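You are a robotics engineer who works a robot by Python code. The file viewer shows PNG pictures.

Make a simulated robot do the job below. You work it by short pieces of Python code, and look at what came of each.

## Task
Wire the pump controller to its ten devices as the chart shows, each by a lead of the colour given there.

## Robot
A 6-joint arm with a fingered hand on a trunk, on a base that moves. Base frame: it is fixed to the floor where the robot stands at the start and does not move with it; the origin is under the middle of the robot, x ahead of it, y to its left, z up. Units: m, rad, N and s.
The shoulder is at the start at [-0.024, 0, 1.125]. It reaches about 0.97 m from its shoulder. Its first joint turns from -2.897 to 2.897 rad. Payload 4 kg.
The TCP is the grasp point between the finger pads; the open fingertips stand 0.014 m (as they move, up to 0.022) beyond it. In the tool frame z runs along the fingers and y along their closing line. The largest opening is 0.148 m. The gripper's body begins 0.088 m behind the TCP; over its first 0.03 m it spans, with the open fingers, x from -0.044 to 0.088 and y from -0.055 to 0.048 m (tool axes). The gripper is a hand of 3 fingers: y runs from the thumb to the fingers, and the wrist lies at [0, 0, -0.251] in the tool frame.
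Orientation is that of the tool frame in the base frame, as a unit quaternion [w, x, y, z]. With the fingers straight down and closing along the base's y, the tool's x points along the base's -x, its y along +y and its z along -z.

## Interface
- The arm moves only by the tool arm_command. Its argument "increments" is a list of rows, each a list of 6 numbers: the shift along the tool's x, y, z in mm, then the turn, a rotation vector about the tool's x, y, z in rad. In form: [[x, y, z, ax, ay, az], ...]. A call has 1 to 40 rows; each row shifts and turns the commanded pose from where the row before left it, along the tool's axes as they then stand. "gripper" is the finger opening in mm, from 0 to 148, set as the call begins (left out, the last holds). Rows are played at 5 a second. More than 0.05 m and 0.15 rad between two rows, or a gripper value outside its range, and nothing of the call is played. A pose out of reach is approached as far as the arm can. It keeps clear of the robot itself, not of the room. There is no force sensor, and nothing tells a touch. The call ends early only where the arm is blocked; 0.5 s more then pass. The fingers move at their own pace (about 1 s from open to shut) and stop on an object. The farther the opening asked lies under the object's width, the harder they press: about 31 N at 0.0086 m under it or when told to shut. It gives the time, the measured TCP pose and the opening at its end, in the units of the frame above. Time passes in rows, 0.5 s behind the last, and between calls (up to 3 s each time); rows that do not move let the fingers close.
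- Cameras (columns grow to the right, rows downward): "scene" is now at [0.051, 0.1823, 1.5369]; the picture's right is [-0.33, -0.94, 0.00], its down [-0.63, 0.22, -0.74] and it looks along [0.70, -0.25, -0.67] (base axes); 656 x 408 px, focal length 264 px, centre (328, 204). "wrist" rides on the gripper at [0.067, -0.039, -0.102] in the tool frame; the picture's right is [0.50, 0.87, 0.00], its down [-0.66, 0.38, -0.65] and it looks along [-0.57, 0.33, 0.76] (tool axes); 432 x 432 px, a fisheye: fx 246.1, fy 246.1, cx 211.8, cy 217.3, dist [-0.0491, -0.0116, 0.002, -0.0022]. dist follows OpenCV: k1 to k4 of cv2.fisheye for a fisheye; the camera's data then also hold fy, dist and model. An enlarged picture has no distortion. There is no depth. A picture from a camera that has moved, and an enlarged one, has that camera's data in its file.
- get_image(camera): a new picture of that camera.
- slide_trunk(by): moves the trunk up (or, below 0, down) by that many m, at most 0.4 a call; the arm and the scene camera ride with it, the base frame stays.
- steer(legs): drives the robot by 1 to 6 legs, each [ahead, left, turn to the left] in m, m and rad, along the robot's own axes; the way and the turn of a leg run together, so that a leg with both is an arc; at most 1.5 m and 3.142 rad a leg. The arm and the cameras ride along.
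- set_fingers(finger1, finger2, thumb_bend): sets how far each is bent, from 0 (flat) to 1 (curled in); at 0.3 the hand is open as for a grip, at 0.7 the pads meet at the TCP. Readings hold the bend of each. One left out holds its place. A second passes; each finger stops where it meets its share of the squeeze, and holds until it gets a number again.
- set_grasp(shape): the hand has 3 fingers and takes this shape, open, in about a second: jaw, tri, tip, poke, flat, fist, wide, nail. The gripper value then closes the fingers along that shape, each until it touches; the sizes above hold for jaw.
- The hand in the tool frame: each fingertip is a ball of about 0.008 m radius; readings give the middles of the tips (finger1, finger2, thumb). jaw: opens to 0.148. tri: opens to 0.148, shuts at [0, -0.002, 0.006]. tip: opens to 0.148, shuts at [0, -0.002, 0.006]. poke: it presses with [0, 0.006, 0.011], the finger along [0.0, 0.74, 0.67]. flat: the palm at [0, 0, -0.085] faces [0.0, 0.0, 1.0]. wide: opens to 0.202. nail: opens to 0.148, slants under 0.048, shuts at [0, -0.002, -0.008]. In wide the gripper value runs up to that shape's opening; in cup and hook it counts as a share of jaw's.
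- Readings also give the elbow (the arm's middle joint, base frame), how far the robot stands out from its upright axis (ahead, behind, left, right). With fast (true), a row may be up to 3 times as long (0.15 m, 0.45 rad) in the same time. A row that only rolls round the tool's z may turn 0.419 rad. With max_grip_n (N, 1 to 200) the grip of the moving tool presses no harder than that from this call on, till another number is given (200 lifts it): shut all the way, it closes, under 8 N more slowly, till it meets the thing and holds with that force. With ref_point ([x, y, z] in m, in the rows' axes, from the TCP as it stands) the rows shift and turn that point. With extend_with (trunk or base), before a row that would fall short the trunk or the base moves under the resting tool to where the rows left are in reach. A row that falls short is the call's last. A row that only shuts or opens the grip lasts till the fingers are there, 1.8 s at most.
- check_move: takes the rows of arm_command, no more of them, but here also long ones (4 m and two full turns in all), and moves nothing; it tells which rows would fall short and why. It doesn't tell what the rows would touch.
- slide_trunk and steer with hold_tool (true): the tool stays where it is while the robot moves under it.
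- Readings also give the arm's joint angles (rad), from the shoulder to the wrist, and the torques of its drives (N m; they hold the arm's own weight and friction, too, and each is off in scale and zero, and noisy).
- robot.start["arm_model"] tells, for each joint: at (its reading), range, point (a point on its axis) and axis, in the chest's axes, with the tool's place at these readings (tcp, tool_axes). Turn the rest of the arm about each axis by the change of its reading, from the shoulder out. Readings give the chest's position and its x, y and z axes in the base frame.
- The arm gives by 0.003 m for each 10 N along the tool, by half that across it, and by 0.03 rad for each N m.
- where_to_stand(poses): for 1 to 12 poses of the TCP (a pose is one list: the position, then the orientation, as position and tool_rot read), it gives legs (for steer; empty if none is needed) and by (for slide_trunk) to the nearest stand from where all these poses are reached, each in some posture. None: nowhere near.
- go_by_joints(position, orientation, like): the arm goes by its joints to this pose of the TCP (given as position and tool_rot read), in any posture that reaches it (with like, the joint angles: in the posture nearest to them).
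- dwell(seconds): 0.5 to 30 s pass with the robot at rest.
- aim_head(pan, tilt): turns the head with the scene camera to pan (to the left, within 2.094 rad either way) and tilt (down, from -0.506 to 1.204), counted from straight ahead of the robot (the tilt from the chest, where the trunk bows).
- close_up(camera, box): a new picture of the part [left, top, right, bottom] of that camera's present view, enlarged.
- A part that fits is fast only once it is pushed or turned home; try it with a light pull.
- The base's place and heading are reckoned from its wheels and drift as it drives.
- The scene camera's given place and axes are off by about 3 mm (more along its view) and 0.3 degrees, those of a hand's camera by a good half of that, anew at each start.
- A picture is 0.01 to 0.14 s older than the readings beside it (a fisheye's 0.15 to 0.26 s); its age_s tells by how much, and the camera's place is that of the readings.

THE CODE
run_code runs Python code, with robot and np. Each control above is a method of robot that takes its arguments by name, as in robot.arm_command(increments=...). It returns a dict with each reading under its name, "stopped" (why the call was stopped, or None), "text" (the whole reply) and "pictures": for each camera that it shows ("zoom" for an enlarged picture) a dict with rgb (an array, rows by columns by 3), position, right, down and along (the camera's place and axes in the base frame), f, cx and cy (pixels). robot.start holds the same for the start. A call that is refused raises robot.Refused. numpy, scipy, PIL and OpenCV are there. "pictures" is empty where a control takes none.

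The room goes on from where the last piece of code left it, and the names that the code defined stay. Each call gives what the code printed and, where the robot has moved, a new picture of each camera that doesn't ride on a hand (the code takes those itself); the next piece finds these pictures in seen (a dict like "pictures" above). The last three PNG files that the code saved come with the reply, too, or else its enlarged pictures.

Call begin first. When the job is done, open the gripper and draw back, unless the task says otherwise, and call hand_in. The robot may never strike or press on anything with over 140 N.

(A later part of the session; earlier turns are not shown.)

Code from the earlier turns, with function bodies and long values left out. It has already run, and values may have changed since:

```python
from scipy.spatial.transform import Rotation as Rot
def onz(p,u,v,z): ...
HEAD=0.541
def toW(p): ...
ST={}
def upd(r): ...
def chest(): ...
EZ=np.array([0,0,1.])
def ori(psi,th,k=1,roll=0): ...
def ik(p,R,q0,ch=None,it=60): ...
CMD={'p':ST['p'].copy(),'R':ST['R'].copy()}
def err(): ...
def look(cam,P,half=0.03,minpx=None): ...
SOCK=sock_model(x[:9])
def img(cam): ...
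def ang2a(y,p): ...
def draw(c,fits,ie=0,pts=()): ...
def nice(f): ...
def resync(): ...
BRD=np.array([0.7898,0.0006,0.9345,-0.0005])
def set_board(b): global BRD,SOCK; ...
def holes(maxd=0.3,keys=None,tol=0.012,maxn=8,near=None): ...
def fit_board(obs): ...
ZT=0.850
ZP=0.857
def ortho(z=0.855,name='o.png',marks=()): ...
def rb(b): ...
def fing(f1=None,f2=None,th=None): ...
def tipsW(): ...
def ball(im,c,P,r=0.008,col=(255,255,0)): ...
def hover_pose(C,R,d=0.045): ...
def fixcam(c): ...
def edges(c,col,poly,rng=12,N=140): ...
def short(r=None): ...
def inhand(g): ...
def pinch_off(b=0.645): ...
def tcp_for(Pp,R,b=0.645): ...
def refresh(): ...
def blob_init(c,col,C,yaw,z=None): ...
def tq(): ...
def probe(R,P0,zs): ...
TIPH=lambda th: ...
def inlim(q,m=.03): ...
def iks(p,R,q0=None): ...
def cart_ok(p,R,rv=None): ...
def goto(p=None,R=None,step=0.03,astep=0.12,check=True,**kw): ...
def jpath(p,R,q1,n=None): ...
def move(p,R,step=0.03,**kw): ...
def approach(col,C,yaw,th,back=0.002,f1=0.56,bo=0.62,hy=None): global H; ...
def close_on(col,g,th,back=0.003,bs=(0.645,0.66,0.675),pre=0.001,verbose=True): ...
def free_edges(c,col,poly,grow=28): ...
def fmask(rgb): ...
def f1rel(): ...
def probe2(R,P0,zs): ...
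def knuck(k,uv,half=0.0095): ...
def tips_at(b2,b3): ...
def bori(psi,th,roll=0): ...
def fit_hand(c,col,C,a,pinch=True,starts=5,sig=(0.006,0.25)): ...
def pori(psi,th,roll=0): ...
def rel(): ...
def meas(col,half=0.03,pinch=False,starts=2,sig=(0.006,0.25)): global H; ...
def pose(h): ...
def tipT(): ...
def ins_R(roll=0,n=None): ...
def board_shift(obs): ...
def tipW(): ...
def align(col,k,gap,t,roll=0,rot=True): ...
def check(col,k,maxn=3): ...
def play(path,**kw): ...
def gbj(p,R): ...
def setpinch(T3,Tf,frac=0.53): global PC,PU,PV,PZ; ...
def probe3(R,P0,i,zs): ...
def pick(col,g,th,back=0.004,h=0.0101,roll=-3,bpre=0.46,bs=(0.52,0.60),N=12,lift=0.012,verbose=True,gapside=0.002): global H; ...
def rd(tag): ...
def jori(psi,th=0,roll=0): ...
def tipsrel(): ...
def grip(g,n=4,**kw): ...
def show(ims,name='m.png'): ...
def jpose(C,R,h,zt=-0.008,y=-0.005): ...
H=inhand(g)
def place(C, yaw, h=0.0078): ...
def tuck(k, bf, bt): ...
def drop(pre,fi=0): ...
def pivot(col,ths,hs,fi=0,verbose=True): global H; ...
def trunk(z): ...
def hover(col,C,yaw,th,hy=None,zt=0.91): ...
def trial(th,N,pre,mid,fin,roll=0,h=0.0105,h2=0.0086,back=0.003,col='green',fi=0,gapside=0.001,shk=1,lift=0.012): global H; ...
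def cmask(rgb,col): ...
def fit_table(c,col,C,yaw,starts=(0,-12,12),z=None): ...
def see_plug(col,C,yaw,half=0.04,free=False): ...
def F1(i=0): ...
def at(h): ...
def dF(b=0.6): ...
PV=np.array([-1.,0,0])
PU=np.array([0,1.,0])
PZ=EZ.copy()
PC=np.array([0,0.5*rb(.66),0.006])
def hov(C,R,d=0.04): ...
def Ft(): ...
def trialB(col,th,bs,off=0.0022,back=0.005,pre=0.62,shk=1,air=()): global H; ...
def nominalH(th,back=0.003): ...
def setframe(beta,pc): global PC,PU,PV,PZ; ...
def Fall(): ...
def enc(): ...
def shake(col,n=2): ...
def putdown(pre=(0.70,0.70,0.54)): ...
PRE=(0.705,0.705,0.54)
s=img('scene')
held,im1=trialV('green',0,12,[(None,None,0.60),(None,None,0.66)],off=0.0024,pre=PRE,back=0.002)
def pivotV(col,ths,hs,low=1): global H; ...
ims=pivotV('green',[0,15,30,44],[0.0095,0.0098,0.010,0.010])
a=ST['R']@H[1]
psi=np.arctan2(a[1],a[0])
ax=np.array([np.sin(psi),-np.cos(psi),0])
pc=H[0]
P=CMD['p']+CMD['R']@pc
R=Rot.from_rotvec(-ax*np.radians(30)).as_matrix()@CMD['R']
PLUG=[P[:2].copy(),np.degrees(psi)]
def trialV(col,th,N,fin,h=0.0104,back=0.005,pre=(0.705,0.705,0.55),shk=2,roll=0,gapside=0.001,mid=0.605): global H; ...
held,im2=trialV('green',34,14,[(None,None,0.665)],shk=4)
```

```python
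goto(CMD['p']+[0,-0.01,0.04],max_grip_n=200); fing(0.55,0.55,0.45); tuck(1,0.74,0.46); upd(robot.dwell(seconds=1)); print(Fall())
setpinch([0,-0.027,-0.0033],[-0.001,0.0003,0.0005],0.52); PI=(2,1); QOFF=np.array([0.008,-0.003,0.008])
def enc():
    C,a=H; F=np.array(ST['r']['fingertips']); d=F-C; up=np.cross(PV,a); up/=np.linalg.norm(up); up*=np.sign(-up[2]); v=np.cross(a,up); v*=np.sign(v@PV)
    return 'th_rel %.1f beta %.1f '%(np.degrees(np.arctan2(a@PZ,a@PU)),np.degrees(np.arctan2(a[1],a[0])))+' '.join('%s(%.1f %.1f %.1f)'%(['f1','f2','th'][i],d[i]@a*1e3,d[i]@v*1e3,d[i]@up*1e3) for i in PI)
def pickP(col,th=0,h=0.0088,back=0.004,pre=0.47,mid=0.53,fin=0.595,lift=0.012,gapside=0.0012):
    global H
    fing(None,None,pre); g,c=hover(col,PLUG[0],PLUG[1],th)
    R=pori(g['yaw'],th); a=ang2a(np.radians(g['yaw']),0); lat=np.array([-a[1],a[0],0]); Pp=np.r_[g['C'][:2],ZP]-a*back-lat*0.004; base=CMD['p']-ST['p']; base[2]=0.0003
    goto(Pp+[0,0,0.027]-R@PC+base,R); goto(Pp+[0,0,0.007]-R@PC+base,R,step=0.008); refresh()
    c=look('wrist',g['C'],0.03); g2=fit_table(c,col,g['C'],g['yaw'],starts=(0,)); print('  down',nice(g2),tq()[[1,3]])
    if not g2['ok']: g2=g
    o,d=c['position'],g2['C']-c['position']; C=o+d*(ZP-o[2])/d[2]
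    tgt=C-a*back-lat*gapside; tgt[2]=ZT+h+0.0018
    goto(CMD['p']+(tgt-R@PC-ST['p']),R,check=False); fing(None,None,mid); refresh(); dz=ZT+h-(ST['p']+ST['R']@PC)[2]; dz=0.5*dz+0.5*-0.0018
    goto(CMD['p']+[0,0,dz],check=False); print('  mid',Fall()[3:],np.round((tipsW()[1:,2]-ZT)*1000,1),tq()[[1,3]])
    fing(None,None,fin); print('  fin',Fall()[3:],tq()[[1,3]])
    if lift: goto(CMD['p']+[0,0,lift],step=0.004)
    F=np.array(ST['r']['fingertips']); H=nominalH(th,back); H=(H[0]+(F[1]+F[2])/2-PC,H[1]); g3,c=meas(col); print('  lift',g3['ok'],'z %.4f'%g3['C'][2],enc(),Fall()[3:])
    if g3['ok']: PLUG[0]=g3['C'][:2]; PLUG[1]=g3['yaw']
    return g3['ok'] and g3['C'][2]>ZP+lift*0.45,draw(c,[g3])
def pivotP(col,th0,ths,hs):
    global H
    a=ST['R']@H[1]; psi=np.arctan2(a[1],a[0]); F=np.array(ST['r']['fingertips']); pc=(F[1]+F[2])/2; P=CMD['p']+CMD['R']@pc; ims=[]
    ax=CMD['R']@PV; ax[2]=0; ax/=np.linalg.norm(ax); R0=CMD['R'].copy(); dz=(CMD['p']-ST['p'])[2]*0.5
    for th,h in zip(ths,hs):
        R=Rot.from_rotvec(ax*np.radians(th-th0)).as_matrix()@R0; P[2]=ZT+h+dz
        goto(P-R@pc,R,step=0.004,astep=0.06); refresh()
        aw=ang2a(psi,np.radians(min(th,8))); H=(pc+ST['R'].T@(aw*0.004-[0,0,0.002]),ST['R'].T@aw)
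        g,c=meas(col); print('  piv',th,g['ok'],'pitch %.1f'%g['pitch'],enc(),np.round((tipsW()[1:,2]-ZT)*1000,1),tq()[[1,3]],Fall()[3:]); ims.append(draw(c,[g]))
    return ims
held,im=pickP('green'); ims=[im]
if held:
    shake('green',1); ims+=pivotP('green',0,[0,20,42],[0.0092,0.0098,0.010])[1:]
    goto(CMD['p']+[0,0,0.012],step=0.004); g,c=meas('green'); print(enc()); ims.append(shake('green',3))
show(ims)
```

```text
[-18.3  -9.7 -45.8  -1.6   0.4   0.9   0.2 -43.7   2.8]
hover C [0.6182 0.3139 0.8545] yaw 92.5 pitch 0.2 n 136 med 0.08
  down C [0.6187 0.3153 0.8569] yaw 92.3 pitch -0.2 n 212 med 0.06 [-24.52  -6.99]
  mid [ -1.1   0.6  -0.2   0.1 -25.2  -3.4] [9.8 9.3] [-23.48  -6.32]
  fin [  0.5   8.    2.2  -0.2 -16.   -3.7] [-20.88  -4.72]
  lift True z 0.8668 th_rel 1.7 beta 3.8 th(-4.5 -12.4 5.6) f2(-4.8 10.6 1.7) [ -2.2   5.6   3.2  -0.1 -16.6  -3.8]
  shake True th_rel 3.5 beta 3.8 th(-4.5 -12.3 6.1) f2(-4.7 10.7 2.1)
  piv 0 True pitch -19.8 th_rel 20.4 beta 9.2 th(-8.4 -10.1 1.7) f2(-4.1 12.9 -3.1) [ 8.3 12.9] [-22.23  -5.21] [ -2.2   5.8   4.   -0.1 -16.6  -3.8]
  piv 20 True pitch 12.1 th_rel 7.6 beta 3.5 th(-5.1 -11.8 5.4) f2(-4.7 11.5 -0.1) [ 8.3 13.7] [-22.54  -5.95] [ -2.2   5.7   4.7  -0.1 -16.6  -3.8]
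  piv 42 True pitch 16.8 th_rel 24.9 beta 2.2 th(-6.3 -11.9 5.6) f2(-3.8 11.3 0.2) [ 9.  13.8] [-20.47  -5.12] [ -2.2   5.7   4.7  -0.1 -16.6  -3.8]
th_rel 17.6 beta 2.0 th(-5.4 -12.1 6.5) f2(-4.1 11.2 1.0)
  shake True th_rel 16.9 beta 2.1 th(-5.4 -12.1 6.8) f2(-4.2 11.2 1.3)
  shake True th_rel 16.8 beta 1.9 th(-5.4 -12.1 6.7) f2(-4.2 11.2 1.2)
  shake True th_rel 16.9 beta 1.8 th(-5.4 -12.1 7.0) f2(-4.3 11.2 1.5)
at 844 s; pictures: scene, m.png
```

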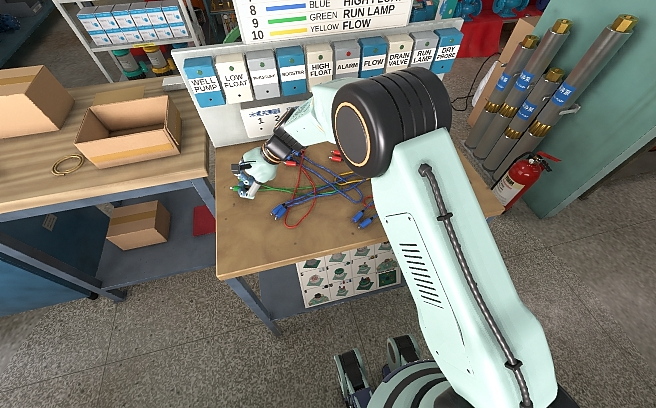

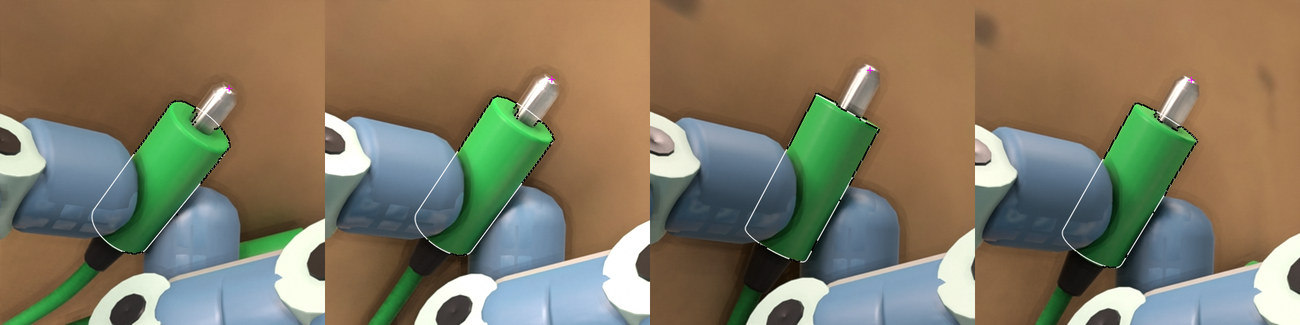

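```python
def laydown(pre=0.47):
    a=ST['R']@H[1]; psi=np.arctan2(a[1],a[0]); ax=np.array([np.sin(psi),-np.cos(psi),0])
    pc=H[0]; P=CMD['p']+CMD['R']@pc; R=Rot.from_rotvec(-ax*np.arcsin(a[2])).as_matrix()@CMD['R']; goto(P-R@pc,R); P[2]=ZP+0.001; goto(P-R@pc,R,step=0.005)
    PLUG[0]=P[:2].copy(); PLUG[1]=np.degrees(psi); fing(None,None,pre); goto(CMD['p']+[0,0,0.025])
def settle(h2=0.0098,h3=0.0095):
    refresh(); T=tipsW(); F=np.array(ST['r']['fingertips']); v=T[1]-T[2]; L=np.linalg.norm(v); ax=np.cross(EZ,v); ax/=np.linalg.norm(ax)
    ang=np.arcsin(v[2]/L)-np.arcsin((h2-h3)/L); dR=Rot.from_rotvec(ax*ang).as_matrix()
    P=CMD['p']+CMD['R']@F[1]; R=dR@CMD['R']; P[2]+=np.clip(ZT+h2-T[1,2],-0.001,0.001)*0.5
    goto(P-R@F[1],R,astep=0.05,check=False); refresh(); print('  settle %.1f'%np.degrees(ang),np.round((tipsW()[1:,2]-ZT)*1000,1),tq()[[1,3]],Fall()[3:])
laydown()
held,im=pickP('green',th=34,h=0.0108,lift=0); ims=[im]
settle(); g,c=meas('green'); print(enc())
goto(CMD['p']+[0,0,0.012],step=0.004); g,c=meas('green'); print(g['C'],enc()); ims.append(draw(c,[g]))
if g['C'][2]>ZP+0.005: ims.append(shake('green',4))
show(ims)
```

```text
hover C [0.6172 0.3193 0.8568] yaw 94.7 pitch 0.3 n 166 med 0.12
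  down C [0.6181 0.3188 0.8562] yaw 94.8 pitch 0.4 n 232 med 0.15 [-22.97  -6.26]
  mid [ -0.4   0.4   1.5  -0.5 -26.   -3.6] [10.5 11. ] [-23.56  -6.43]
  fin [ -3.1   5.1   0.   -0.1 -17.9  -3.1] [-22.65  -5.98]
  lift True z 0.8561 th_rel 33.2 beta 7.6 th(-3.4 -12.0 5.2) f2(-1.6 11.3 4.1) [ -3.1   5.1   0.   -0.1 -17.9  -3.1]
  settle -3.5 [11.5 11.9] [-19.73  -4.33] [  0.9   2.9   4.1   0.3 -18.8  -1.9]
th_rel 33.5 beta -0.2 th(-2.9 -13.0 5.0) f2(0.9 9.2 3.3)
[0.6244 0.3198 0.8673] th_rel 32.3 beta -7.6 th(-2.5 -13.3 4.9) f2(-1.1 9.6 8.7)
  shake True th_rel 30.7 beta -8.4 th(-2.5 -13.1 5.5) f2(-2.0 8.7 9.7)
  shake True th_rel 29.1 beta -8.0 th(-2.5 -13.1 5.9) f2(-1.4 7.9 10.0)
  shake False th_rel 29.1 beta -8.0 th(-4.7 -4.8 10.2) f2(-4.8 9.1 7.9)
  shake False th_rel 29.1 beta -8.0 th(-4.7 -4.8 10.2) f2(-4.8 9.1 7.9)
at 865 s; pictures: scene, m.png
```

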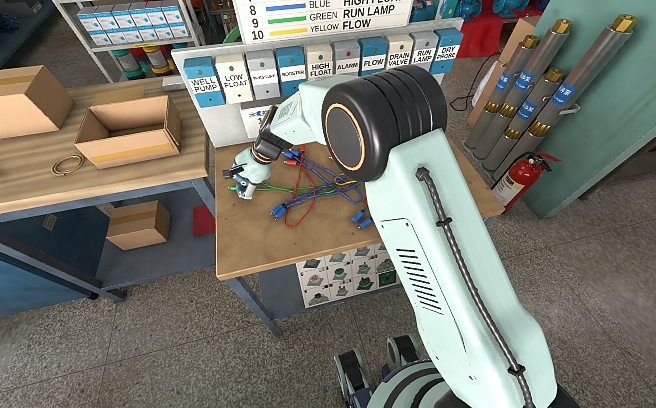

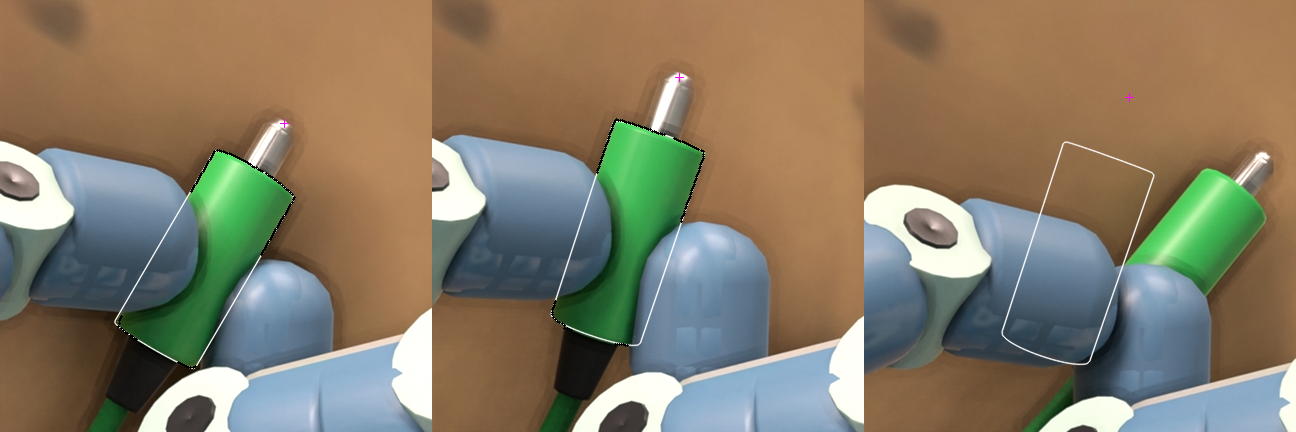

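```python
s=img('wrist'); fing(None,0.74,0.47); goto(CMD['p']+[0,0,0.01]); PLUG[0]=np.array([0.632,0.322]); PLUG[1]=88
held,im=pickP('green',th=34,h=0.0103,fin=0.605); ims=[im]
if held: ims.append(shake('green',5))
show(ims)
```

```text
hover C [0.647  0.3265 0.8599] yaw 74.4 pitch 0.1 n 118 med 0.08
  down C [0.6466 0.3276 0.8568] yaw 75.3 pitch -0.0 n 242 med 0.14 [-23.1   -6.17]
  mid [ -1.4   0.9   0.   -0.4 -26.   -3. ] [11.  10.3] [-22.8   -5.89]
  fin [ -0.9   4.6   2.2   0.1 -19.1  -0.4] [-21.61  -5.83]
  lift True z 0.8640 th_rel 33.0 beta 4.6 th(-4.5 -12.2 5.8) f2(-4.0 10.2 6.6) [ -2.3   1.6   1.2  -0.2 -20.7  -0.2]
  shake True th_rel 33.1 beta 4.8 th(-4.5 -11.9 5.5) f2(-3.9 10.5 6.2)
  shake True th_rel 31.9 beta 4.5 th(-4.5 -12.0 5.9) f2(-4.6 10.2 7.1)
  shake True th_rel 32.2 beta 4.4 th(-4.5 -11.9 5.7) f2(-4.6 10.4 6.9)
  shake True th_rel 31.2 beta 4.2 th(-4.4 -11.9 5.9) f2(-4.6 10.4 7.2)
  shake True th_rel 31.0 beta 4.0 th(-4.3 -11.9 6.0) f2(-4.6 10.4 7.3)
at 886 s; pictures: scene, m.png
```

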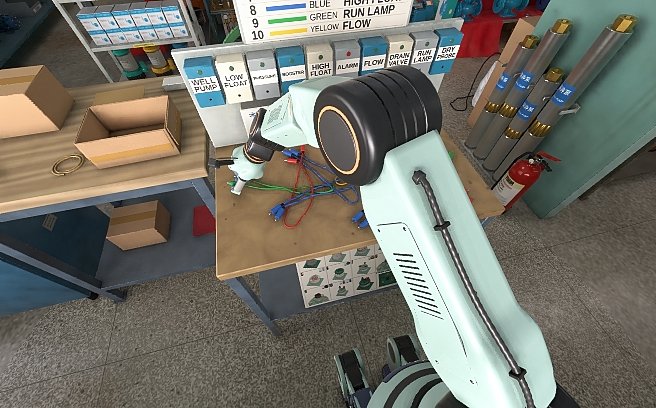

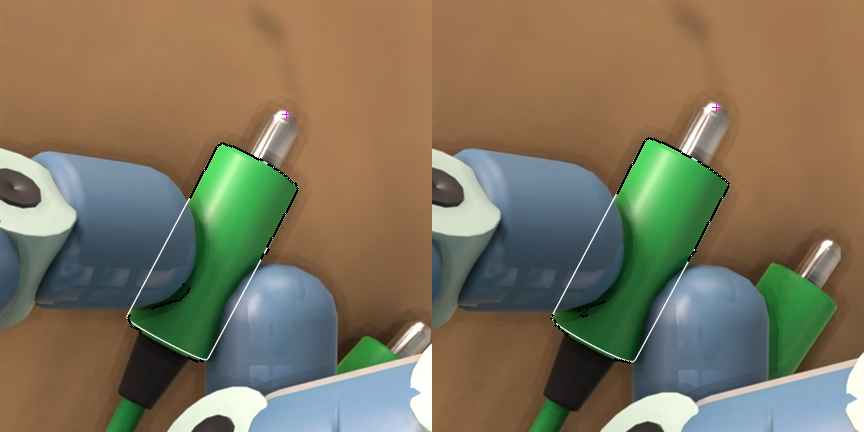

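```python
laydown(); goto(CMD['p']+[-0.01,-0.02,0.03])
fing(0.55,0.55,0.45); upd(robot.dwell(seconds=1.5)); tuck(2,0.735,0.46); upd(robot.dwell(seconds=1)); print(Fall())
setpinch([0,-0.027,-0.0033],[0.0015,0.0006,0.001],0.52); PI=(2,0); QOFF=np.array([0.008,-0.006,0.008])
def Fp(): return np.round(np.array(ST['r']['fingertips'])[list(PI)].ravel()*1000,1)
def hts(): return np.round((tipsW()[list(PI),2]-ZT)*1000,1)
def pickP(col,th=0,h=0.0092,back=0.004,pre=0.47,mid=0.53,fin=0.60,lift=0.012,gapside=0.0012,roll=0):
    global H
    fing(None,None,pre); g,c=hover(col,PLUG[0],PLUG[1],th)
    R=pori(g['yaw'],th,roll); a=ang2a(np.radians(g['yaw']),0); lat=np.array([-a[1],a[0],0]); Pp=np.r_[g['C'][:2],ZP]-a*back-lat*0.004; base=CMD['p']-ST['p']; base[2]=0.0003
    goto(Pp+[0,0,0.027]-R@PC+base,R); goto(Pp+[0,0,0.007]-R@PC+base,R,step=0.008); refresh()
    c=look('wrist',g['C'],0.03); g2=fit_table(c,col,g['C'],g['yaw'],starts=(0,)); print('  down',nice(g2),tq()[[1,3]])
    if not g2['ok']: g2=g
    o,d=c['position'],g2['C']-c['position']; C=o+d*(ZP-o[2])/d[2]
    tgt=C-a*back-lat*gapside; tgt[2]=ZT+h+0.0018
    goto(CMD['p']+(tgt-R@PC-ST['p']),R,check=False); fing(None,None,mid); refresh(); dz=ZT+h-(ST['p']+ST['R']@PC)[2]; dz=0.5*dz+0.5*-0.0018
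    goto(CMD['p']+[0,0,dz],check=False); print('  mid',Fp(),hts(),tq()[[1,3]])
    fing(None,None,fin); print('  fin',Fp(),tq()[[1,3]])
    if lift: goto(CMD['p']+[0,0,lift],step=0.004)
    F=np.array(ST['r']['fingertips'])[list(PI)]; H=nominalH(th,back); H=(H[0]+F.mean(0)-PC,H[1]); g3,c=meas(col); print('  lift',g3['ok'],'z %.4f'%g3['C'][2],enc(),Fp())
    if g3['ok']: PLUG[0]=g3['C'][:2]; PLUG[1]=g3['yaw']
    return g3['ok'] and g3['C'][2]>ZP+lift*0.45,draw(c,[g3])
def frameR(v_t,psi,th,dh=0):
    # tool orientation with the tool vector v_t level (pointing right of the heading psi) and the hand tilted th about it
    v=v_t/np.linalg.norm(v_t); z=EZ-v*(v@EZ); z/=np.linalg.norm(z); u=np.cross(v,z); u*=np.sign(u@PU)
    a=ang2a(psi,0); t=np.radians(th); zw=np.sin(t)*a-np.cos(t)*EZ; uw=np.cos(t)*a+np.sin(t)*EZ
    return Rot.from_rotvec(a*dh).as_matrix()@np.c_[uw,np.cross(zw,uw),zw]@np.c_[u,np.cross(z,u),z].T
def pivotP(col,ths,hs,dh=0.0):
    global H
    a=ST['R']@H[1]; psi=np.arctan2(a[1],a[0]); F=np.array(ST['r']['fingertips'])[list(PI)]; pc=F.mean(0); v=F[1]-F[0]; v-=H[1]*(v@H[1])
    P=CMD['p']+CMD['R']@pc; ims=[]; dz=(CMD['p']-ST['p'])[2]*0.5
    R=frameR(v,psi,0,dh); goto(P-R@pc,R)
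    for th,h in zip(ths,hs):
        R=frameR(v,psi,th,dh); P[2]=ZT+h+dz
        goto(P-R@pc,R,step=0.004,astep=0.06); refresh()
        aw=ang2a(psi,np.radians(min(th,10))); H=(pc+ST['R'].T@(aw*0.004-[0,0,0.002]),ST['R'].T@aw)
        g,c=meas(col); print('  piv',th,g['ok'],'pitch %.1f'%g['pitch'],enc(),hts(),tq()[[1,3]],Fp()); ims.append(draw(c,[g]))
    return ims
PLUG[0]=np.array([0.647,0.326])
held,im=pickP('green'); ims=[im]
if held:
    ims+=pivotP('green',[8,25,45],[0.0105,0.0108,0.011])[1:]
    goto(CMD['p']+[0,0,0.012],step=0.004); g,c=meas('green'); print(enc()); ims.append(shake('green',3))
show(ims)
```

```text
[  2.7   1.4   1.6  17.6  -9.9 -44.7   0.  -42.2   2.4]
hover C [0.6478 0.3297 0.8569] yaw 74.3 pitch 1.6 n 146 med 0.06
  down C [0.6467 0.3298 0.8566] yaw 74.0 pitch -0.0 n 220 med 0.05 [-25.29  -7.06]
  mid [  1.1 -26.2  -3.1   2.4   2.2   2. ] [10.5  9.9] [-24.96  -6.79]
  fin [ -0.2 -22.   -2.9  -0.6   2.3   0.6] [-25.26  -6.73]
  lift False z 0.8699 th_rel -0.0 beta -3.1 th(-7.6 -5.1 8.7) f1(-0.4 5.1 -3.7) [-0.3 -6.1 -8.9  7.4  1.7  4.9]
at 909 s; pictures: scene, m.png
```

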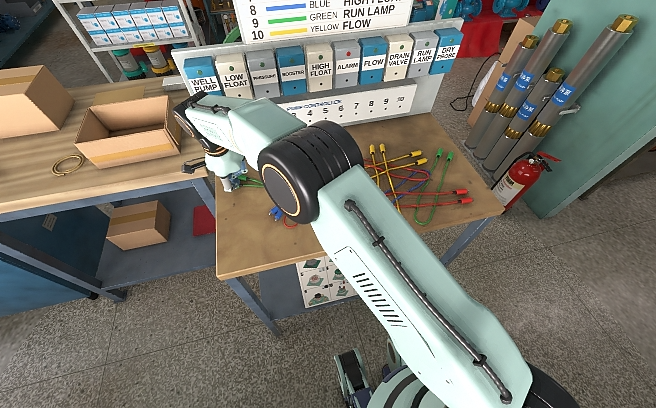

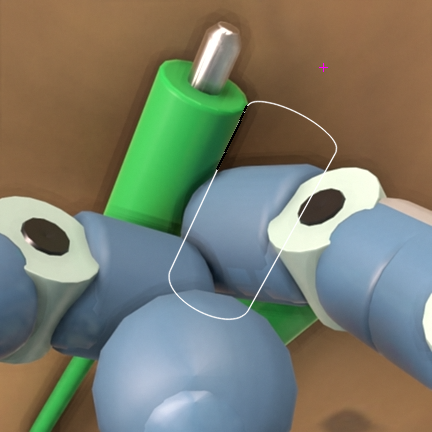

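```python
goto(CMD['p']+[-0.01,-0.02,0.04],max_grip_n=12); fing(0.55,0.55,0.45); upd(robot.dwell(seconds=2)); fing(*PRE); upd(robot.dwell(seconds=1)); print(Fall())
ZT=0.8493; ZP=ZT+0.007
setframe(0,[0,-0.0095,0.006]); PI=(2,1,0); QOFF=np.array([0.008,-0.006,0.008])
def pickV(col,th=0,h=0.0093,back=0.004,pre=0.55,mid=0.605,fin=0.67,lift=0.012,gapside=0.001,N=12):
    global H
    fing(PRE[0],PRE[1],pre); goto(max_grip_n=N); g,c=hover(col,PLUG[0],PLUG[1],th)
    R=pori(g['yaw'],th); a=ang2a(np.radians(g['yaw']),0); lat=np.array([-a[1],a[0],0]); Pp=np.r_[g['C'][:2],ZP]-a*back-lat*0.003; base=CMD['p']-ST['p']; base[2]=0.0003
    goto(Pp+[0,0,0.027]-R@PC+base,R); goto(Pp+[0,0,0.007]-R@PC+base,R,step=0.008); refresh()
    c=look('wrist',g['C'],0.03); g2=fit_table(c,col,g['C'],g['yaw'],starts=(0,)); print('  down',nice(g2),tq()[[1,3]])
    if not g2['ok']: g2=g
    o,d=c['position'],g2['C']-c['position']; C=o+d*(ZP-o[2])/d[2]
    tgt=C-a*back-lat*gapside; tgt[2]=ZT+h+0.0018
    goto(CMD['p']+(tgt-R@PC-ST['p']),R,check=False); fing(None,None,mid); refresh(); dz=ZT+h-(ST['p']+ST['R']@PC)[2]; dz=0.5*dz+0.5*-0.0018
    goto(CMD['p']+[0,0,dz],check=False); print('  mid',hts(),tq()[[1,3]])
    fing(None,None,fin); print('  fin',Fp(),tq()[[1,3]])
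    if lift: goto(CMD['p']+[0,0,lift],step=0.004)
    H=nominalH(th,back); H=(H[0]+[0,0.003,0],H[1]); g3,c=meas(col); print('  lift',g3['ok'],'z %.4f'%g3['C'][2],enc())
    if g3['ok']: PLUG[0]=g3['C'][:2]; PLUG[1]=g3['yaw']
    return g3['ok'] and g3['C'][2]>ZP+lift*0.45,draw(c,[g3])
def pivotV(col,ths,hs,low=1):
    global H
    a=ST['R']@H[1]; psi=np.arctan2(a[1],a[0]); ax=np.array([np.sin(psi),-np.cos(psi),0])
    pc=np.array([-0.007,0.007,0.006]); P=CMD['p']+CMD['R']@pc; R0=CMD['R'].copy(); ims=[]; dz=0
    for th,h in zip(ths,hs):
        R=Rot.from_rotvec(ax*np.radians(th)).as_matrix()@R0; P[2]=ZT+h
        goto(P-R@pc,R,step=0.004,astep=0.06); refresh()
        aw=ang2a(psi,np.radians(min(th*0.6,18))); H=(H[0],ST['R'].T@aw)
        g,c=meas(col,starts=3); print('  piv',th,g['ok'],'pitch %.1f'%g['pitch'],enc(),hts(),tq()[[1,3]]); ims.append(draw(c,[g]))
    return ims
PLUG[0]=np.array([0.64,0.332]); PLUG[1]=75
held,im=pickV('green'); ims=[im]
if held:
    ims+=pivotV('green',[10,28,44],[0.0105,0.0100,0.0095])[1:]
    goto(CMD['p']+[0,0,0.012],step=0.004); g,c=meas('green'); print(enc()); ims.append(shake('green',2))
show(ims)
```

```text
[  8.6   4.    6.1  -6.8   4.1   5.9   0.1 -38.5   5.7]
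hover C [0.6567 0.3329 0.857 ] yaw 79.9 pitch -0.2 n 94 med 0.05
  down C [0.6571 0.3322 0.8565] yaw 79.7 pitch 0.0 n 211 med 0.06 [-28.42  -7.37]
  mid [ 9.9 10.5 10.3] [-27.29  -6.69]
  fin [ -0.2 -17.    6.2  -6.6   6.9   6.3   7.2   6.9   7.2] [-26.4  -6.6]
  lift True z 0.8670 th_rel 0.4 beta 1.2 th(-4.6 -12.3 3.6) f2(-10.5 11.7 3.4) f1(3.0 11.5 3.5)
  piv 10 True pitch 9.1 th_rel 1.0 beta 1.1 th(-4.8 -12.3 3.4) f2(-10.8 11.7 3.2) f1(2.7 11.6 3.4) [14.  12.9 15.3] [-26.54  -7.24]
  piv 28 True pitch 24.4 th_rel 3.3 beta -1.9 th(-4.2 -11.6 4.5) f2(-10.6 12.5 4.4) f1(2.8 11.7 4.1) [18.  16.  21.2] [-19.85  -4.82]
  piv 44 True pitch 21.3 th_rel 22.3 beta -4.7 th(-8.1 -2.8 13.3) f2(-10.1 8.8 10.9) f1(3.2 6.5 12.5) [24.7 22.4 28.6] [-17.24  -3.55]
th_rel 43.7 beta 6.1 th(-17.1 -2.3 29.9) f2(-15.5 10.4 24.5) f1(-4.8 6.0 32.0)
  shake True th_rel 43.5 beta 6.1 th(-15.7 -2.2 32.1) f2(-13.5 11.4 26.1) f1(-3.9 4.9 34.9)
  shake True th_rel 43.0 beta 6.0 th(-14.5 -2.8 32.4) f2(-12.3 10.8 26.5) f1(-2.6 4.3 35.2)
at 933 s; pictures: scene, m.png
```

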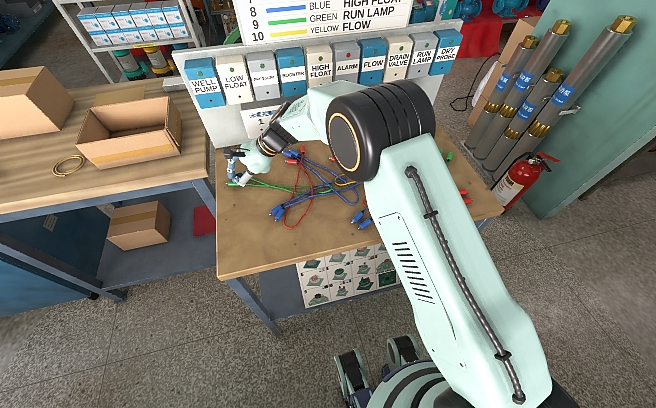

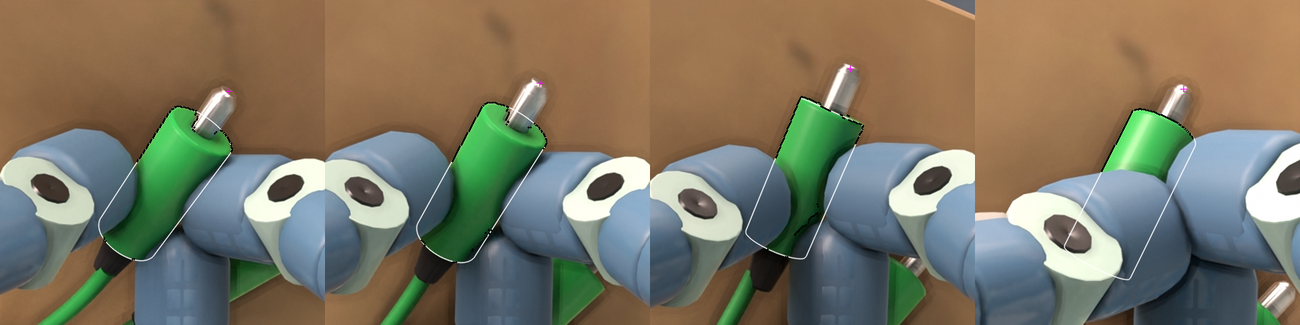

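```python
fing(*PRE); goto(CMD['p']+[0,0,0.02]); refresh()
PLUG[0]=(ST['p']+ST['R']@H[0])[:2]; PLUG[0]=np.array([0.657,0.337]); PLUG[1]=76
held,im=pickV('green',back=0.002)
if held:
    goto([CMD['p'][0],CMD['p'][1],0.91]); move([0.55,0.32,0.91],pori(80,0)); place([0.46,0.30],100,h=0.0075); fing(*PRE); goto(CMD['p']+[0,0,0.05])
gbj([0.5,-0.2,1.08],pori(0,10)); ortho(); 
```

```text
Traceback (most recent call last):
  File "code86", line 4, in <module>
    held,im=pickV('green',back=0.002)
            ~~~~~^^^^^^^^^^^^^^^^^^^^
  File "code85", line 7, in pickV
    fing(PRE[0],PRE[1],pre); goto(max_grip_n=N); g,c=hover(col,PLUG[0],PLUG[1],th)
                                                     ~~~~~^^^^^^^^^^^^^^^^^^^^^^^^
  File "code69", line 11, in hover
    move([p[0],p[1],zt],R)
    ~~~~^^^^^^^^^^^^^^^^^^
  File "code37", line 56, in move
    if not sols: raise RuntimeError('no IK %s'%p)
                 ^^^^^^^^^^^^^^^^^^^^^^^^^^^^^^^^
RuntimeError: no IK [0.6675 0.3447 0.91  ]
at 937 s; pictures: scene
```

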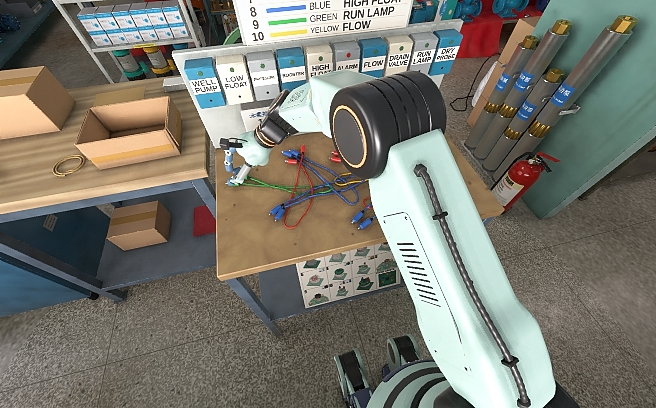

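```python
def iks(p,R,q0=None):
    cp=chest()[0]
    s=np.array([-np.arctan2(p[1]-cp[1],p[0]-cp[0]),.5,0,1.5,0.3,.8,0]); q,e=ik(p,R,s,it=120)
    if e>1e-3:
        s[5]=-.6; q,e=ik(p,R,s,it=120)
    if e>1e-3: return []
    out=[]
    for fl in (0,1):
        qq=q.copy()
        if fl: qq[4]+=np.pi; qq[5]*=-1; qq[6]+=np.pi
        qq[[4,6]]=(qq[[4,6]]+np.pi)%(2*np.pi)-np.pi
        qq,e=ik(p,R,qq)
        if e<1e-3 and inlim(qq): out.append(qq)
    return sorted(out,key=lambda q:abs(q[4])+(1.0 if q[5]<0 else 0))
def baseY(y,x=None):
    rx=ST['r']['robot x, y, heading']; P=toW([rx[0],rx[1],0]); d=[0 if x is None else x-P[0],y-P[1]]
    if np.hypot(*d)>0.015:
        upd(robot.steer(legs=[[float(d[0]),float(d[1]),0]])); resync()
        rx=ST['r']['robot x, y, heading']; print('base',toW([rx[0],rx[1],0])[:2],rx[2]-HEAD)
def relocate(ys,z=1.0):
    ob=[]
    for y in ys:
        move([0.69,y,z],ori(0,40)); upd(robot.dwell(seconds=0.5)); ob+=holes(maxn=5,near=np.array([0.79,y,0.98]))
    b,e=fit_board(ob); print('board',b,round(e,2),[o[0] for o in ob]); set_board(b)
goto(CMD['p']+[-0.04,-0.03,0.09]); gbj([0.6,0.15,1.0],pori(20,10)); baseY(0.12); trunk(0.98); relocate([0.2,0.05])
PLUG[0]=np.array([0.657,0.337]); PLUG[1]=76
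held,im=pickV('green',back=0.002)
if held:
    goto([CMD['p'][0],CMD['p'][1],0.91]); move([0.55,0.32,0.91],pori(80,0)); place([0.47,0.30],100,h=0.0075); fing(*PRE); goto(CMD['p']+[0,0,0.05])
gbj([0.45,-0.2,1.12],pori(-20,10)); upd(robot.aim_head(pan=-0.4,tilt=0.9)); ortho(); 
```

```text
gbj (array([ 0.6068,  0.3643, -0.2   ]), array([ 0.1947,  0.0661, -0.2155])) [-0.274  0.34   0.     1.506 -0.037  0.948  1.508]
base [0.0685 0.1206] 0.0010000000000000009
board [0.7913 0.0028 0.9357 0.0049] 0.36 [1, 2, 'PRESSURE', 3, 'BOOSTER', 4, 5, 'HIGH FLOAT', 3, 6]
hover C [0.6664 0.3364 0.8555] yaw 75.1 pitch -0.0 n 110 med 0.07
  down C [0.6664 0.3357 0.8563] yaw 75.1 pitch -0.0 n 209 med 0.06 [-25.36  -7.61]
  mid [10.2 11.1 10.9] [-26.05  -7.28]
  fin [  0.3 -16.9   6.7  -6.8   7.    6.8   8.    7.2   7.7] [-23.91  -6.5 ]
  lift True z 0.8675 th_rel -0.9 beta 0.6 th(-2.1 -12.5 3.7) f2(-9.0 11.5 3.7) f1(5.3 10.5 4.3)
gbj (array([ 0.1868, -1.7551, -0.9   ]), array([ 0.1641, -0.3691, -0.0209])) [0.82  0.134 0.    1.285 0.234 1.424 1.108]
at 971 s; pictures: scene, o.png
```

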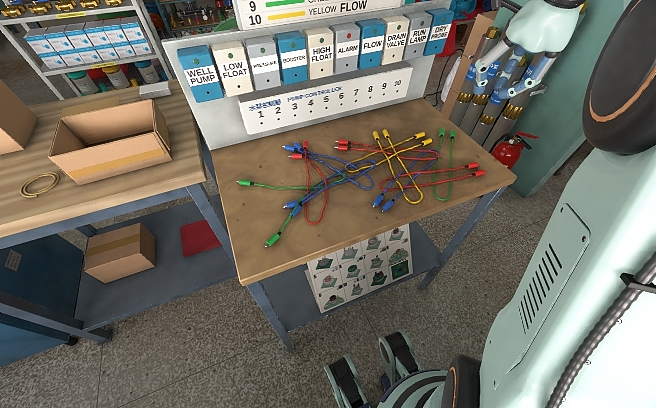

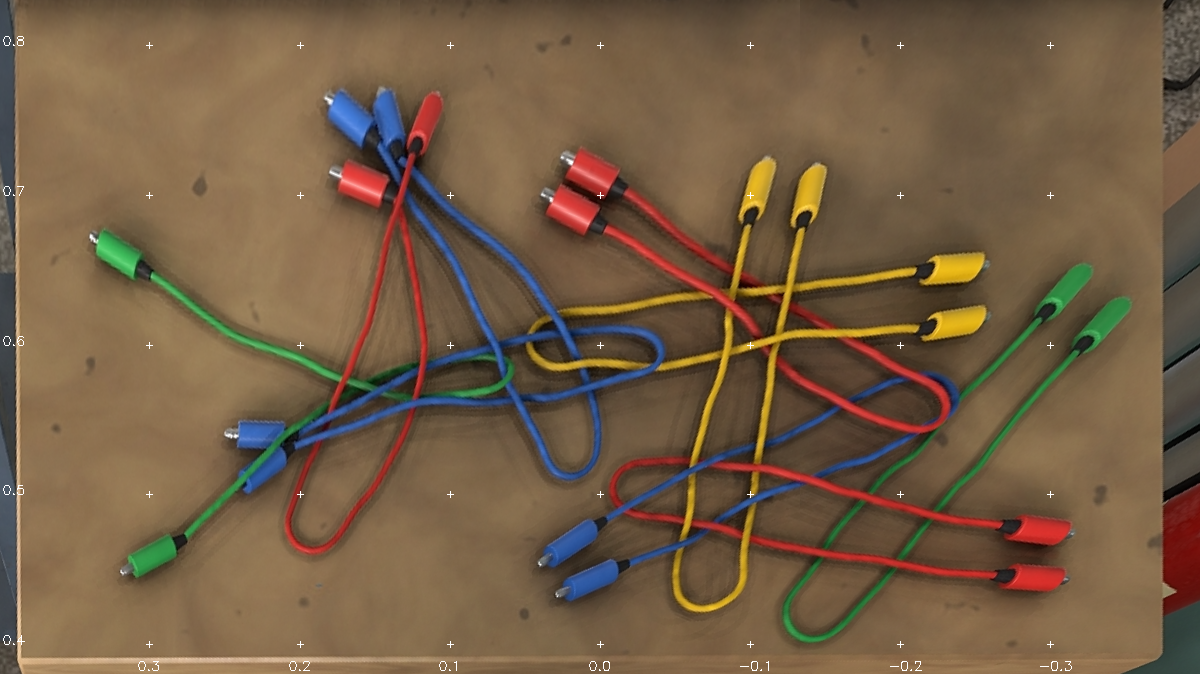

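```python
def pickV(col,th=0,h=None,back=0.004,pre=0.55,mid=0.605,fin=0.67,lift=0.012,gapside=0.001,N=12):
    global H
    h=h or np.interp(th,[0,20,35],[0.0091,0.0104,0.0108]); roll=-np.degrees(0.007*np.sin(np.radians(th))/0.027)
    fing(PRE[0],PRE[1],pre); goto(max_grip_n=N); g,c=hover(col,PLUG[0],PLUG[1],th)
    R=pori(g['yaw'],th,roll); a=ang2a(np.radians(g['yaw']),0); lat=np.array([-a[1],a[0],0]); Pp=np.r_[g['C'][:2],ZP]-a*back-lat*0.003; base=CMD['p']-ST['p']; base[2]=0.0003
    up=(R@(PC-np.array([-0.007,0.004,0.006])))[2]
    goto(Pp+[0,0,0.027]-R@PC+base,R); goto(Pp+[0,0,0.008]-R@PC+base,R,step=0.008); refresh()
    c=look('wrist',g['C'],0.03); g2=fit_table(c,col,g['C'],g['yaw'],starts=(0,)); print('  down',nice(g2),tq()[[1,3]])
    if not g2['ok']: g2=g
    o,d=c['position'],g2['C']-c['position']; C=o+d*(ZP-o[2])/d[2]
    tgt=C-a*back-lat*gapside; tgt[2]=ZT+h+up+0.002
    goto(CMD['p']+(tgt-R@PC-ST['p']),R,check=False); fing(None,None,mid); refresh(); dz=ZT+h+up-(ST['p']+ST['R']@PC)[2]; dz=0.5*dz+0.5*-0.002
    goto(CMD['p']+[0,0,dz],check=False); print('  mid',hts(),tq()[[1,3]])
    fing(None,None,fin); print('  fin',Fp(),tq()[[1,3]])
    if lift: goto(CMD['p']+[0,0,lift],step=0.004)
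    H=nominalH(th,back); H=(H[0]+[0,0.003,0.001],H[1]); g3,c=meas(col); print('  lift',g3['ok'],'z %.4f'%g3['C'][2],enc())
    if g3['ok']: PLUG[0]=g3['C'][:2]; PLUG[1]=g3['yaw']
    return g3['ok'] and g3['C'][2]>ZP+lift*0.45,draw(c,[g3])
def ins_R(pitch=0,roll=0):
    n=ang2a(BRD[3],np.radians(pitch)); a=H[1]; v=PV-a*(a@PV); v/=np.linalg.norm(v)
    vw=np.cross(n,EZ); vw/=np.linalg.norm(vw); vw=Rot.from_rotvec(n*np.radians(roll)).as_matrix()@vw
    return np.c_[n,vw,np.cross(n,vw)]@np.c_[a,v,np.cross(a,v)].T
def threl(): return np.degrees(np.arctan2(H[1]@PZ,H[1]@PU))
gbj([0.6,0.25,0.96],pori(40,12))
PLUG[0]=np.array([0.66,0.322]); PLUG[1]=55
held,im=pickV('green',th=16); ims=[im]
if held:
    goto(CMD['p']+[0,0,0.045],step=0.015); S=SOCK[4]; R=ins_R(33-threl())
    move(S-[0.03,0,0]-R@tipT(),R,step=0.015); upd(robot.dwell(seconds=0.5))
    g,c=meas('green'); print(nice(g),g['sd'],enc()); ob=holes(near=S,maxn=3,tol=0.006); t,_=board_shift(ob); print([o[0] for o in ob],t); ims+=[draw(c,[g]),refresh()]
show(ims)
```

```text
gbj (array([ 0.6644, -0.5095, -0.1   ]), array([-0.4293, -0.1447,  0.1411])) [-0.197  0.262  0.     1.482  0.066  1.014  1.03 ]
hover C [0.6583 0.3188 0.8566] yaw 56.8 pitch -0.2 n 139 med 0.15
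  down C [0.6593 0.32   0.8546] yaw 56.9 pitch 0.0 n 213 med 0.08 [-22.68  -7.02]
  mid [ 9.5 10.7 14.5] [-21.98  -6.94]
  fin [ -0.6 -24.4   8.2  -8.    4.2   5.4   6.8   3.5   5.6] [-19.89  -5.85]
  lift True z 0.8591 th_rel 17.0 beta 1.9 th(-3.9 -12.9 12.3) f2(-11.1 14.7 12.2) f1(3.1 13.5 16.4)
at 982 s; pictures: scene, m.png
```

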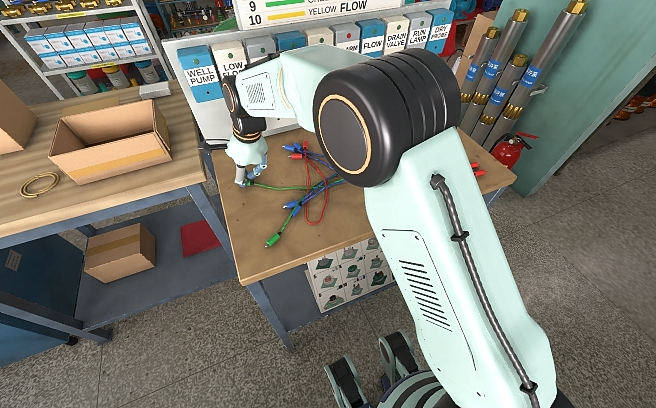

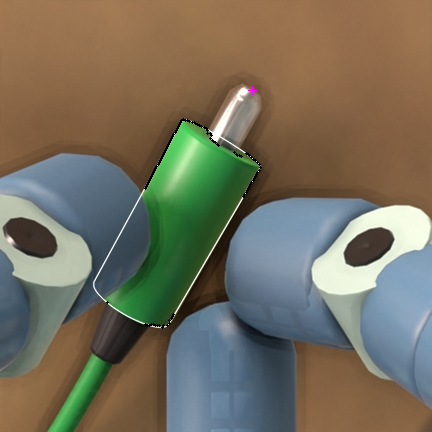

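```python
def pickV(col,th=0,h=None,back=0.004,pre=0.55,mid=0.605,fin=0.67,lift=0.012,gapside=0.001,N=12):
    global H
    h=h or np.interp(th,[0,20,35],[0.0093,0.0104,0.0108]); roll=0
    fing(PRE[0],PRE[1],pre); goto(max_grip_n=N); g,c=hover(col,PLUG[0],PLUG[1],th)
    R=pori(g['yaw'],th,roll); a=ang2a(np.radians(g['yaw']),0); lat=np.array([-a[1],a[0],0]); Pp=np.r_[g['C'][:2],ZP]-a*back-lat*0.003; base=CMD['p']-ST['p']; base[2]=0.0003
    up=(R@(PC-np.array([-0.007,0.004,0.006])))[2]
    goto(Pp+[0,0,0.027]-R@PC+base,R); goto(Pp+[0,0,0.008]-R@PC+base,R,step=0.008); refresh()
    c=look('wrist',g['C'],0.03); g2=fit_table(c,col,g['C'],g['yaw'],starts=(0,)); print('  down',nice(g2),tq()[[1,3]])
    if not g2['ok']: g2=g
    o,d=c['position'],g2['C']-c['position']; C=o+d*(ZP-o[2])/d[2]
    tgt=C-a*back-lat*gapside; tgt[2]=ZT+h+up+0.002
    goto(CMD['p']+(tgt-R@PC-ST['p']),R,check=False); fing(None,None,mid); refresh(); dz=ZT+h+up-(ST['p']+ST['R']@PC)[2]; dz=0.5*dz+0.5*-0.002
    goto(CMD['p']+[0,0,dz],check=False); print('  mid',hts(),tq()[[1,3]])
    for i in range(3):
        fing(None,None,fin); print('  fin',Fp(),tq()[[1,3]]); F=np.array(ST['r']['fingertips'])
        if F[2,1]>-0.0205: break
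        goto(CMD['p']+[0,0,0.0012],check=False)
    if lift: goto(CMD['p']+[0,0,lift],step=0.004)
    H=nominalH(th,back); H=(H[0]+[0,0.003,0.001],H[1]); g3,c=meas(col); print('  lift',g3['ok'],'z %.4f'%g3['C'][2],enc())
    if g3['ok']: PLUG[0]=g3['C'][:2]; PLUG[1]=g3['yaw']
    return g3['ok'] and g3['C'][2]>ZP+lift*0.45,draw(c,[g3])
goto(CMD['p']+[0,0,0.015])
held,im=pickV('green',th=14); ims=[im]
if held:
    goto(CMD['p']+[0,0,0.045],step=0.015); S=SOCK[4]; R=ins_R(33-threl())
    move(S-[0.03,0,0]-R@tipT(),R,step=0.015); upd(robot.dwell(seconds=0.5))
    g,c=meas('green'); print(nice(g),g['sd'],enc()); ob=holes(near=S,maxn=3,tol=0.006); t,_=board_shift(ob); print([o[0] for o in ob],t); ims+=[draw(c,[g]),refresh()]
show(ims)
```

```text
hover C [0.6589 0.3199 0.8592] yaw 54.8 pitch -2.2 n 142 med 0.13
  down C [0.6595 0.3193 0.8541] yaw 55.8 pitch -0.3 n 169 med 0.16 [-22.97  -6.85]
  mid [11.4 10.6 14. ] [-23.35  -6.97]
  fin [ -0.2 -17.6   6.9  -7.8   6.4   6.9   6.7   6.8   5.9] [-21.9   -6.44]
  lift True z 0.8692 th_rel 14.3 beta 1.0 th(-3.2 -11.9 4.1) f2(-9.4 11.8 2.4) f1(4.5 10.5 7.0)
C [0.7388 0.0778 0.9267] yaw 0.4 pitch 20.2 n 75 med 0.33 [0.0276 0.0535 0.1875 0.3366 0.9948] th_rel 12.7 beta 0.9 th(-2.8 -12.2 5.2) f2(-9.2 11.5 3.7) f1(4.9 10.1 7.9)
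[4, 3, 5] [-0.0004 -0.0002 -0.0004]
at 996 s; pictures: scene, m.png
```

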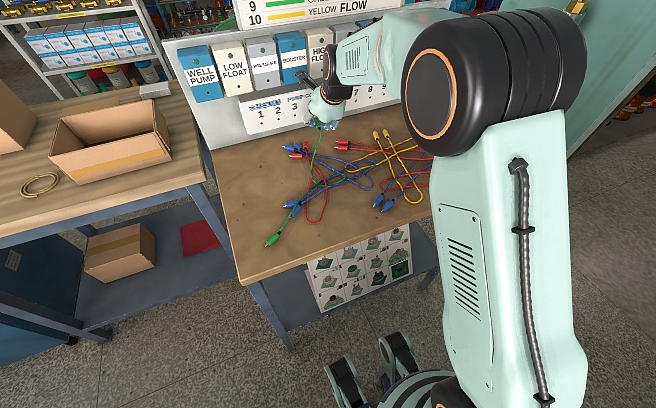

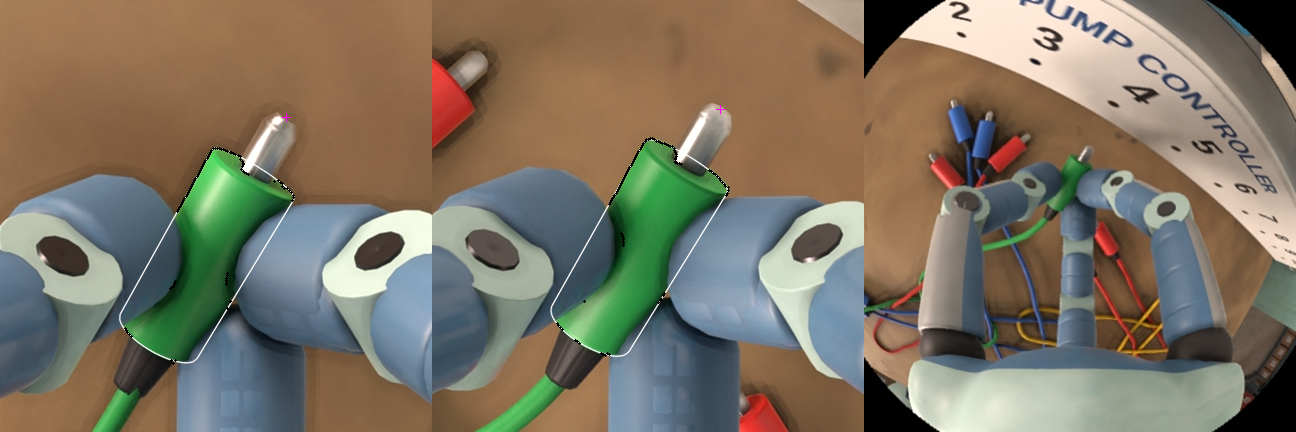

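```python
def st(tag,col,k,t):
    g,c=meas(col); e=(tipW()-SOCK[k]-t)*1000; print(tag,np.round(e,1),'yaw %.1f pitch %.1f'%(g['yaw'],g['pitch']),g['ok'],enc(),tq()[[0,1,3]],np.round(err()[0],1)); return draw(c,[g],pts=[SOCK[k]+t]),e
goto(CMD['p']+(SOCK[4]+t-[0.002,-0.0003,0.0005]-tipW()),step=0.01); im,e=st('at','green',4,t); ims=[im]
goto(CMD['p']+[0.005-0.002-e[0]/1000-0.0,-e[1]/1000,0.0003-e[2]/1000],step=0.002,check=False); im,e=st('in3','green',4,t); ims.append(im)
goto(CMD['p']+[0.001,0,0.004],step=0.002,check=False); im,e=st('arc','green',4,t); ims.append(im)
show(ims)
```

```text
at [-2.5  0.4  1.4] yaw 1.9 pitch 24.8 True th_rel 8.0 beta -0.5 th(-2.4 -12.0 7.2) f2(-9.1 11.2 4.7) f1(5.4 10.2 7.7) [  0.14 -22.02  -7.8 ] [0.7 0.1 0. ]
in3 [ 1.8 -1.3  0. ] yaw 1.1 pitch 25.1 True th_rel 7.8 beta 0.1 th(-2.2 -11.9 7.3) f2(-8.6 11.3 4.8) f1(5.8 10.4 7.1) [  0.23 -23.15  -9.79] [-0.2 -0.9 -0.1]
arc [ 1.3 -1.   0.6] yaw 1.2 pitch 22.1 True th_rel 10.5 beta 0.2 th(-1.8 -11.7 7.9) f2(-8.8 11.1 5.0) f1(6.2 10.7 8.1) [  0.2  -25.42 -11.45] [-1.7 -0.9 -1.3]
at 1000 s; pictures: scene, m.png
```

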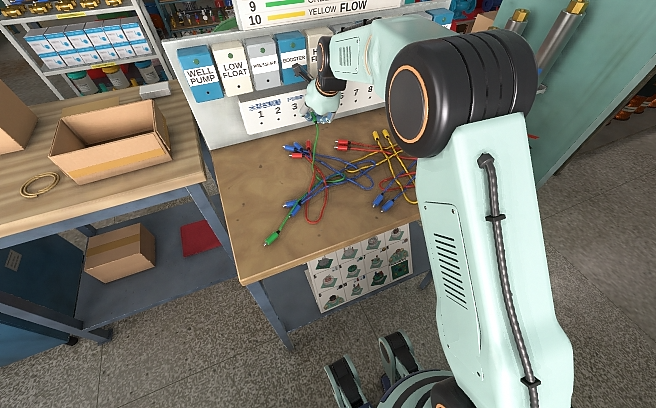

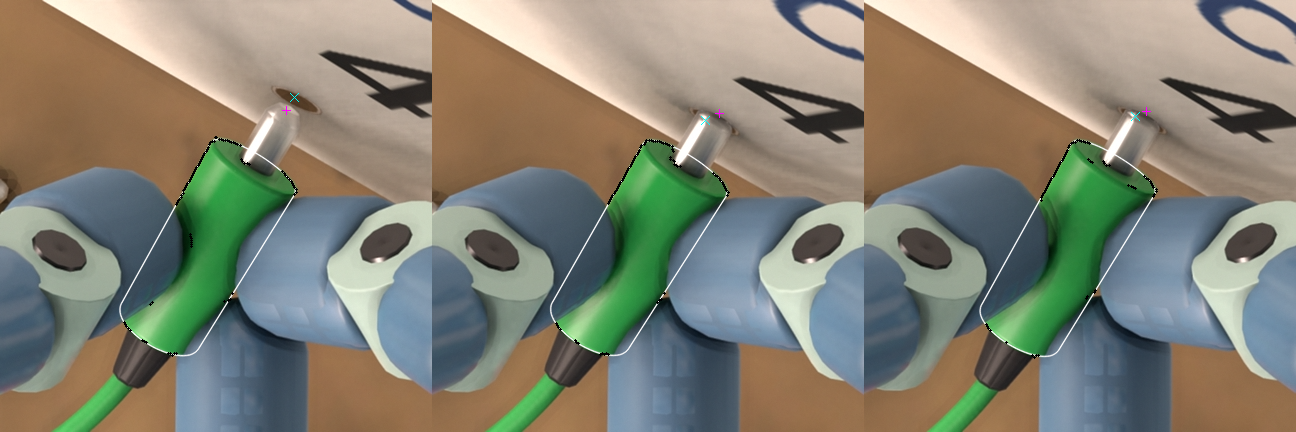

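```python
ims=[]
for d in ([0.001,0.0003,0.004],[0.001,0,0.003],[0.0015,0,0.002]):
    goto(CMD['p']+d,step=0.002,check=False); im,e=st('arc','green',4,t); ims.append(im)
show(ims)
```

```text
arc [ 4.2 -0.5  7.4] yaw 1.2 pitch 22.4 False th_rel 10.5 beta 0.2 th(-1.2 -7.3 7.9) f2(-8.4 5.8 6.5) f1(6.5 4.5 11.2) [  0.31 -22.86  -7.69] [ 0.2 -0.7  1.3]
arc [ 5.6 -1.1  9. ] yaw 1.1 pitch 22.4 False th_rel 10.5 beta 0.2 th(-1.8 -8.5 6.7) f2(-9.0 4.9 7.5) f1(6.2 3.5 10.6) [  0.51 -22.03  -7.73] [ 0.6 -1.2 -0.1]
arc [ 7.3  1.1 10.4] yaw 1.1 pitch 22.5 False th_rel 10.5 beta 0.2 th(-1.8 -8.5 6.7) f2(-9.0 4.9 7.5) f1(6.2 3.5 10.6) [  0.37 -22.19  -7.98] [ 0.8  0.9 -0.8]
at 1003 s; pictures: scene, m.png
```

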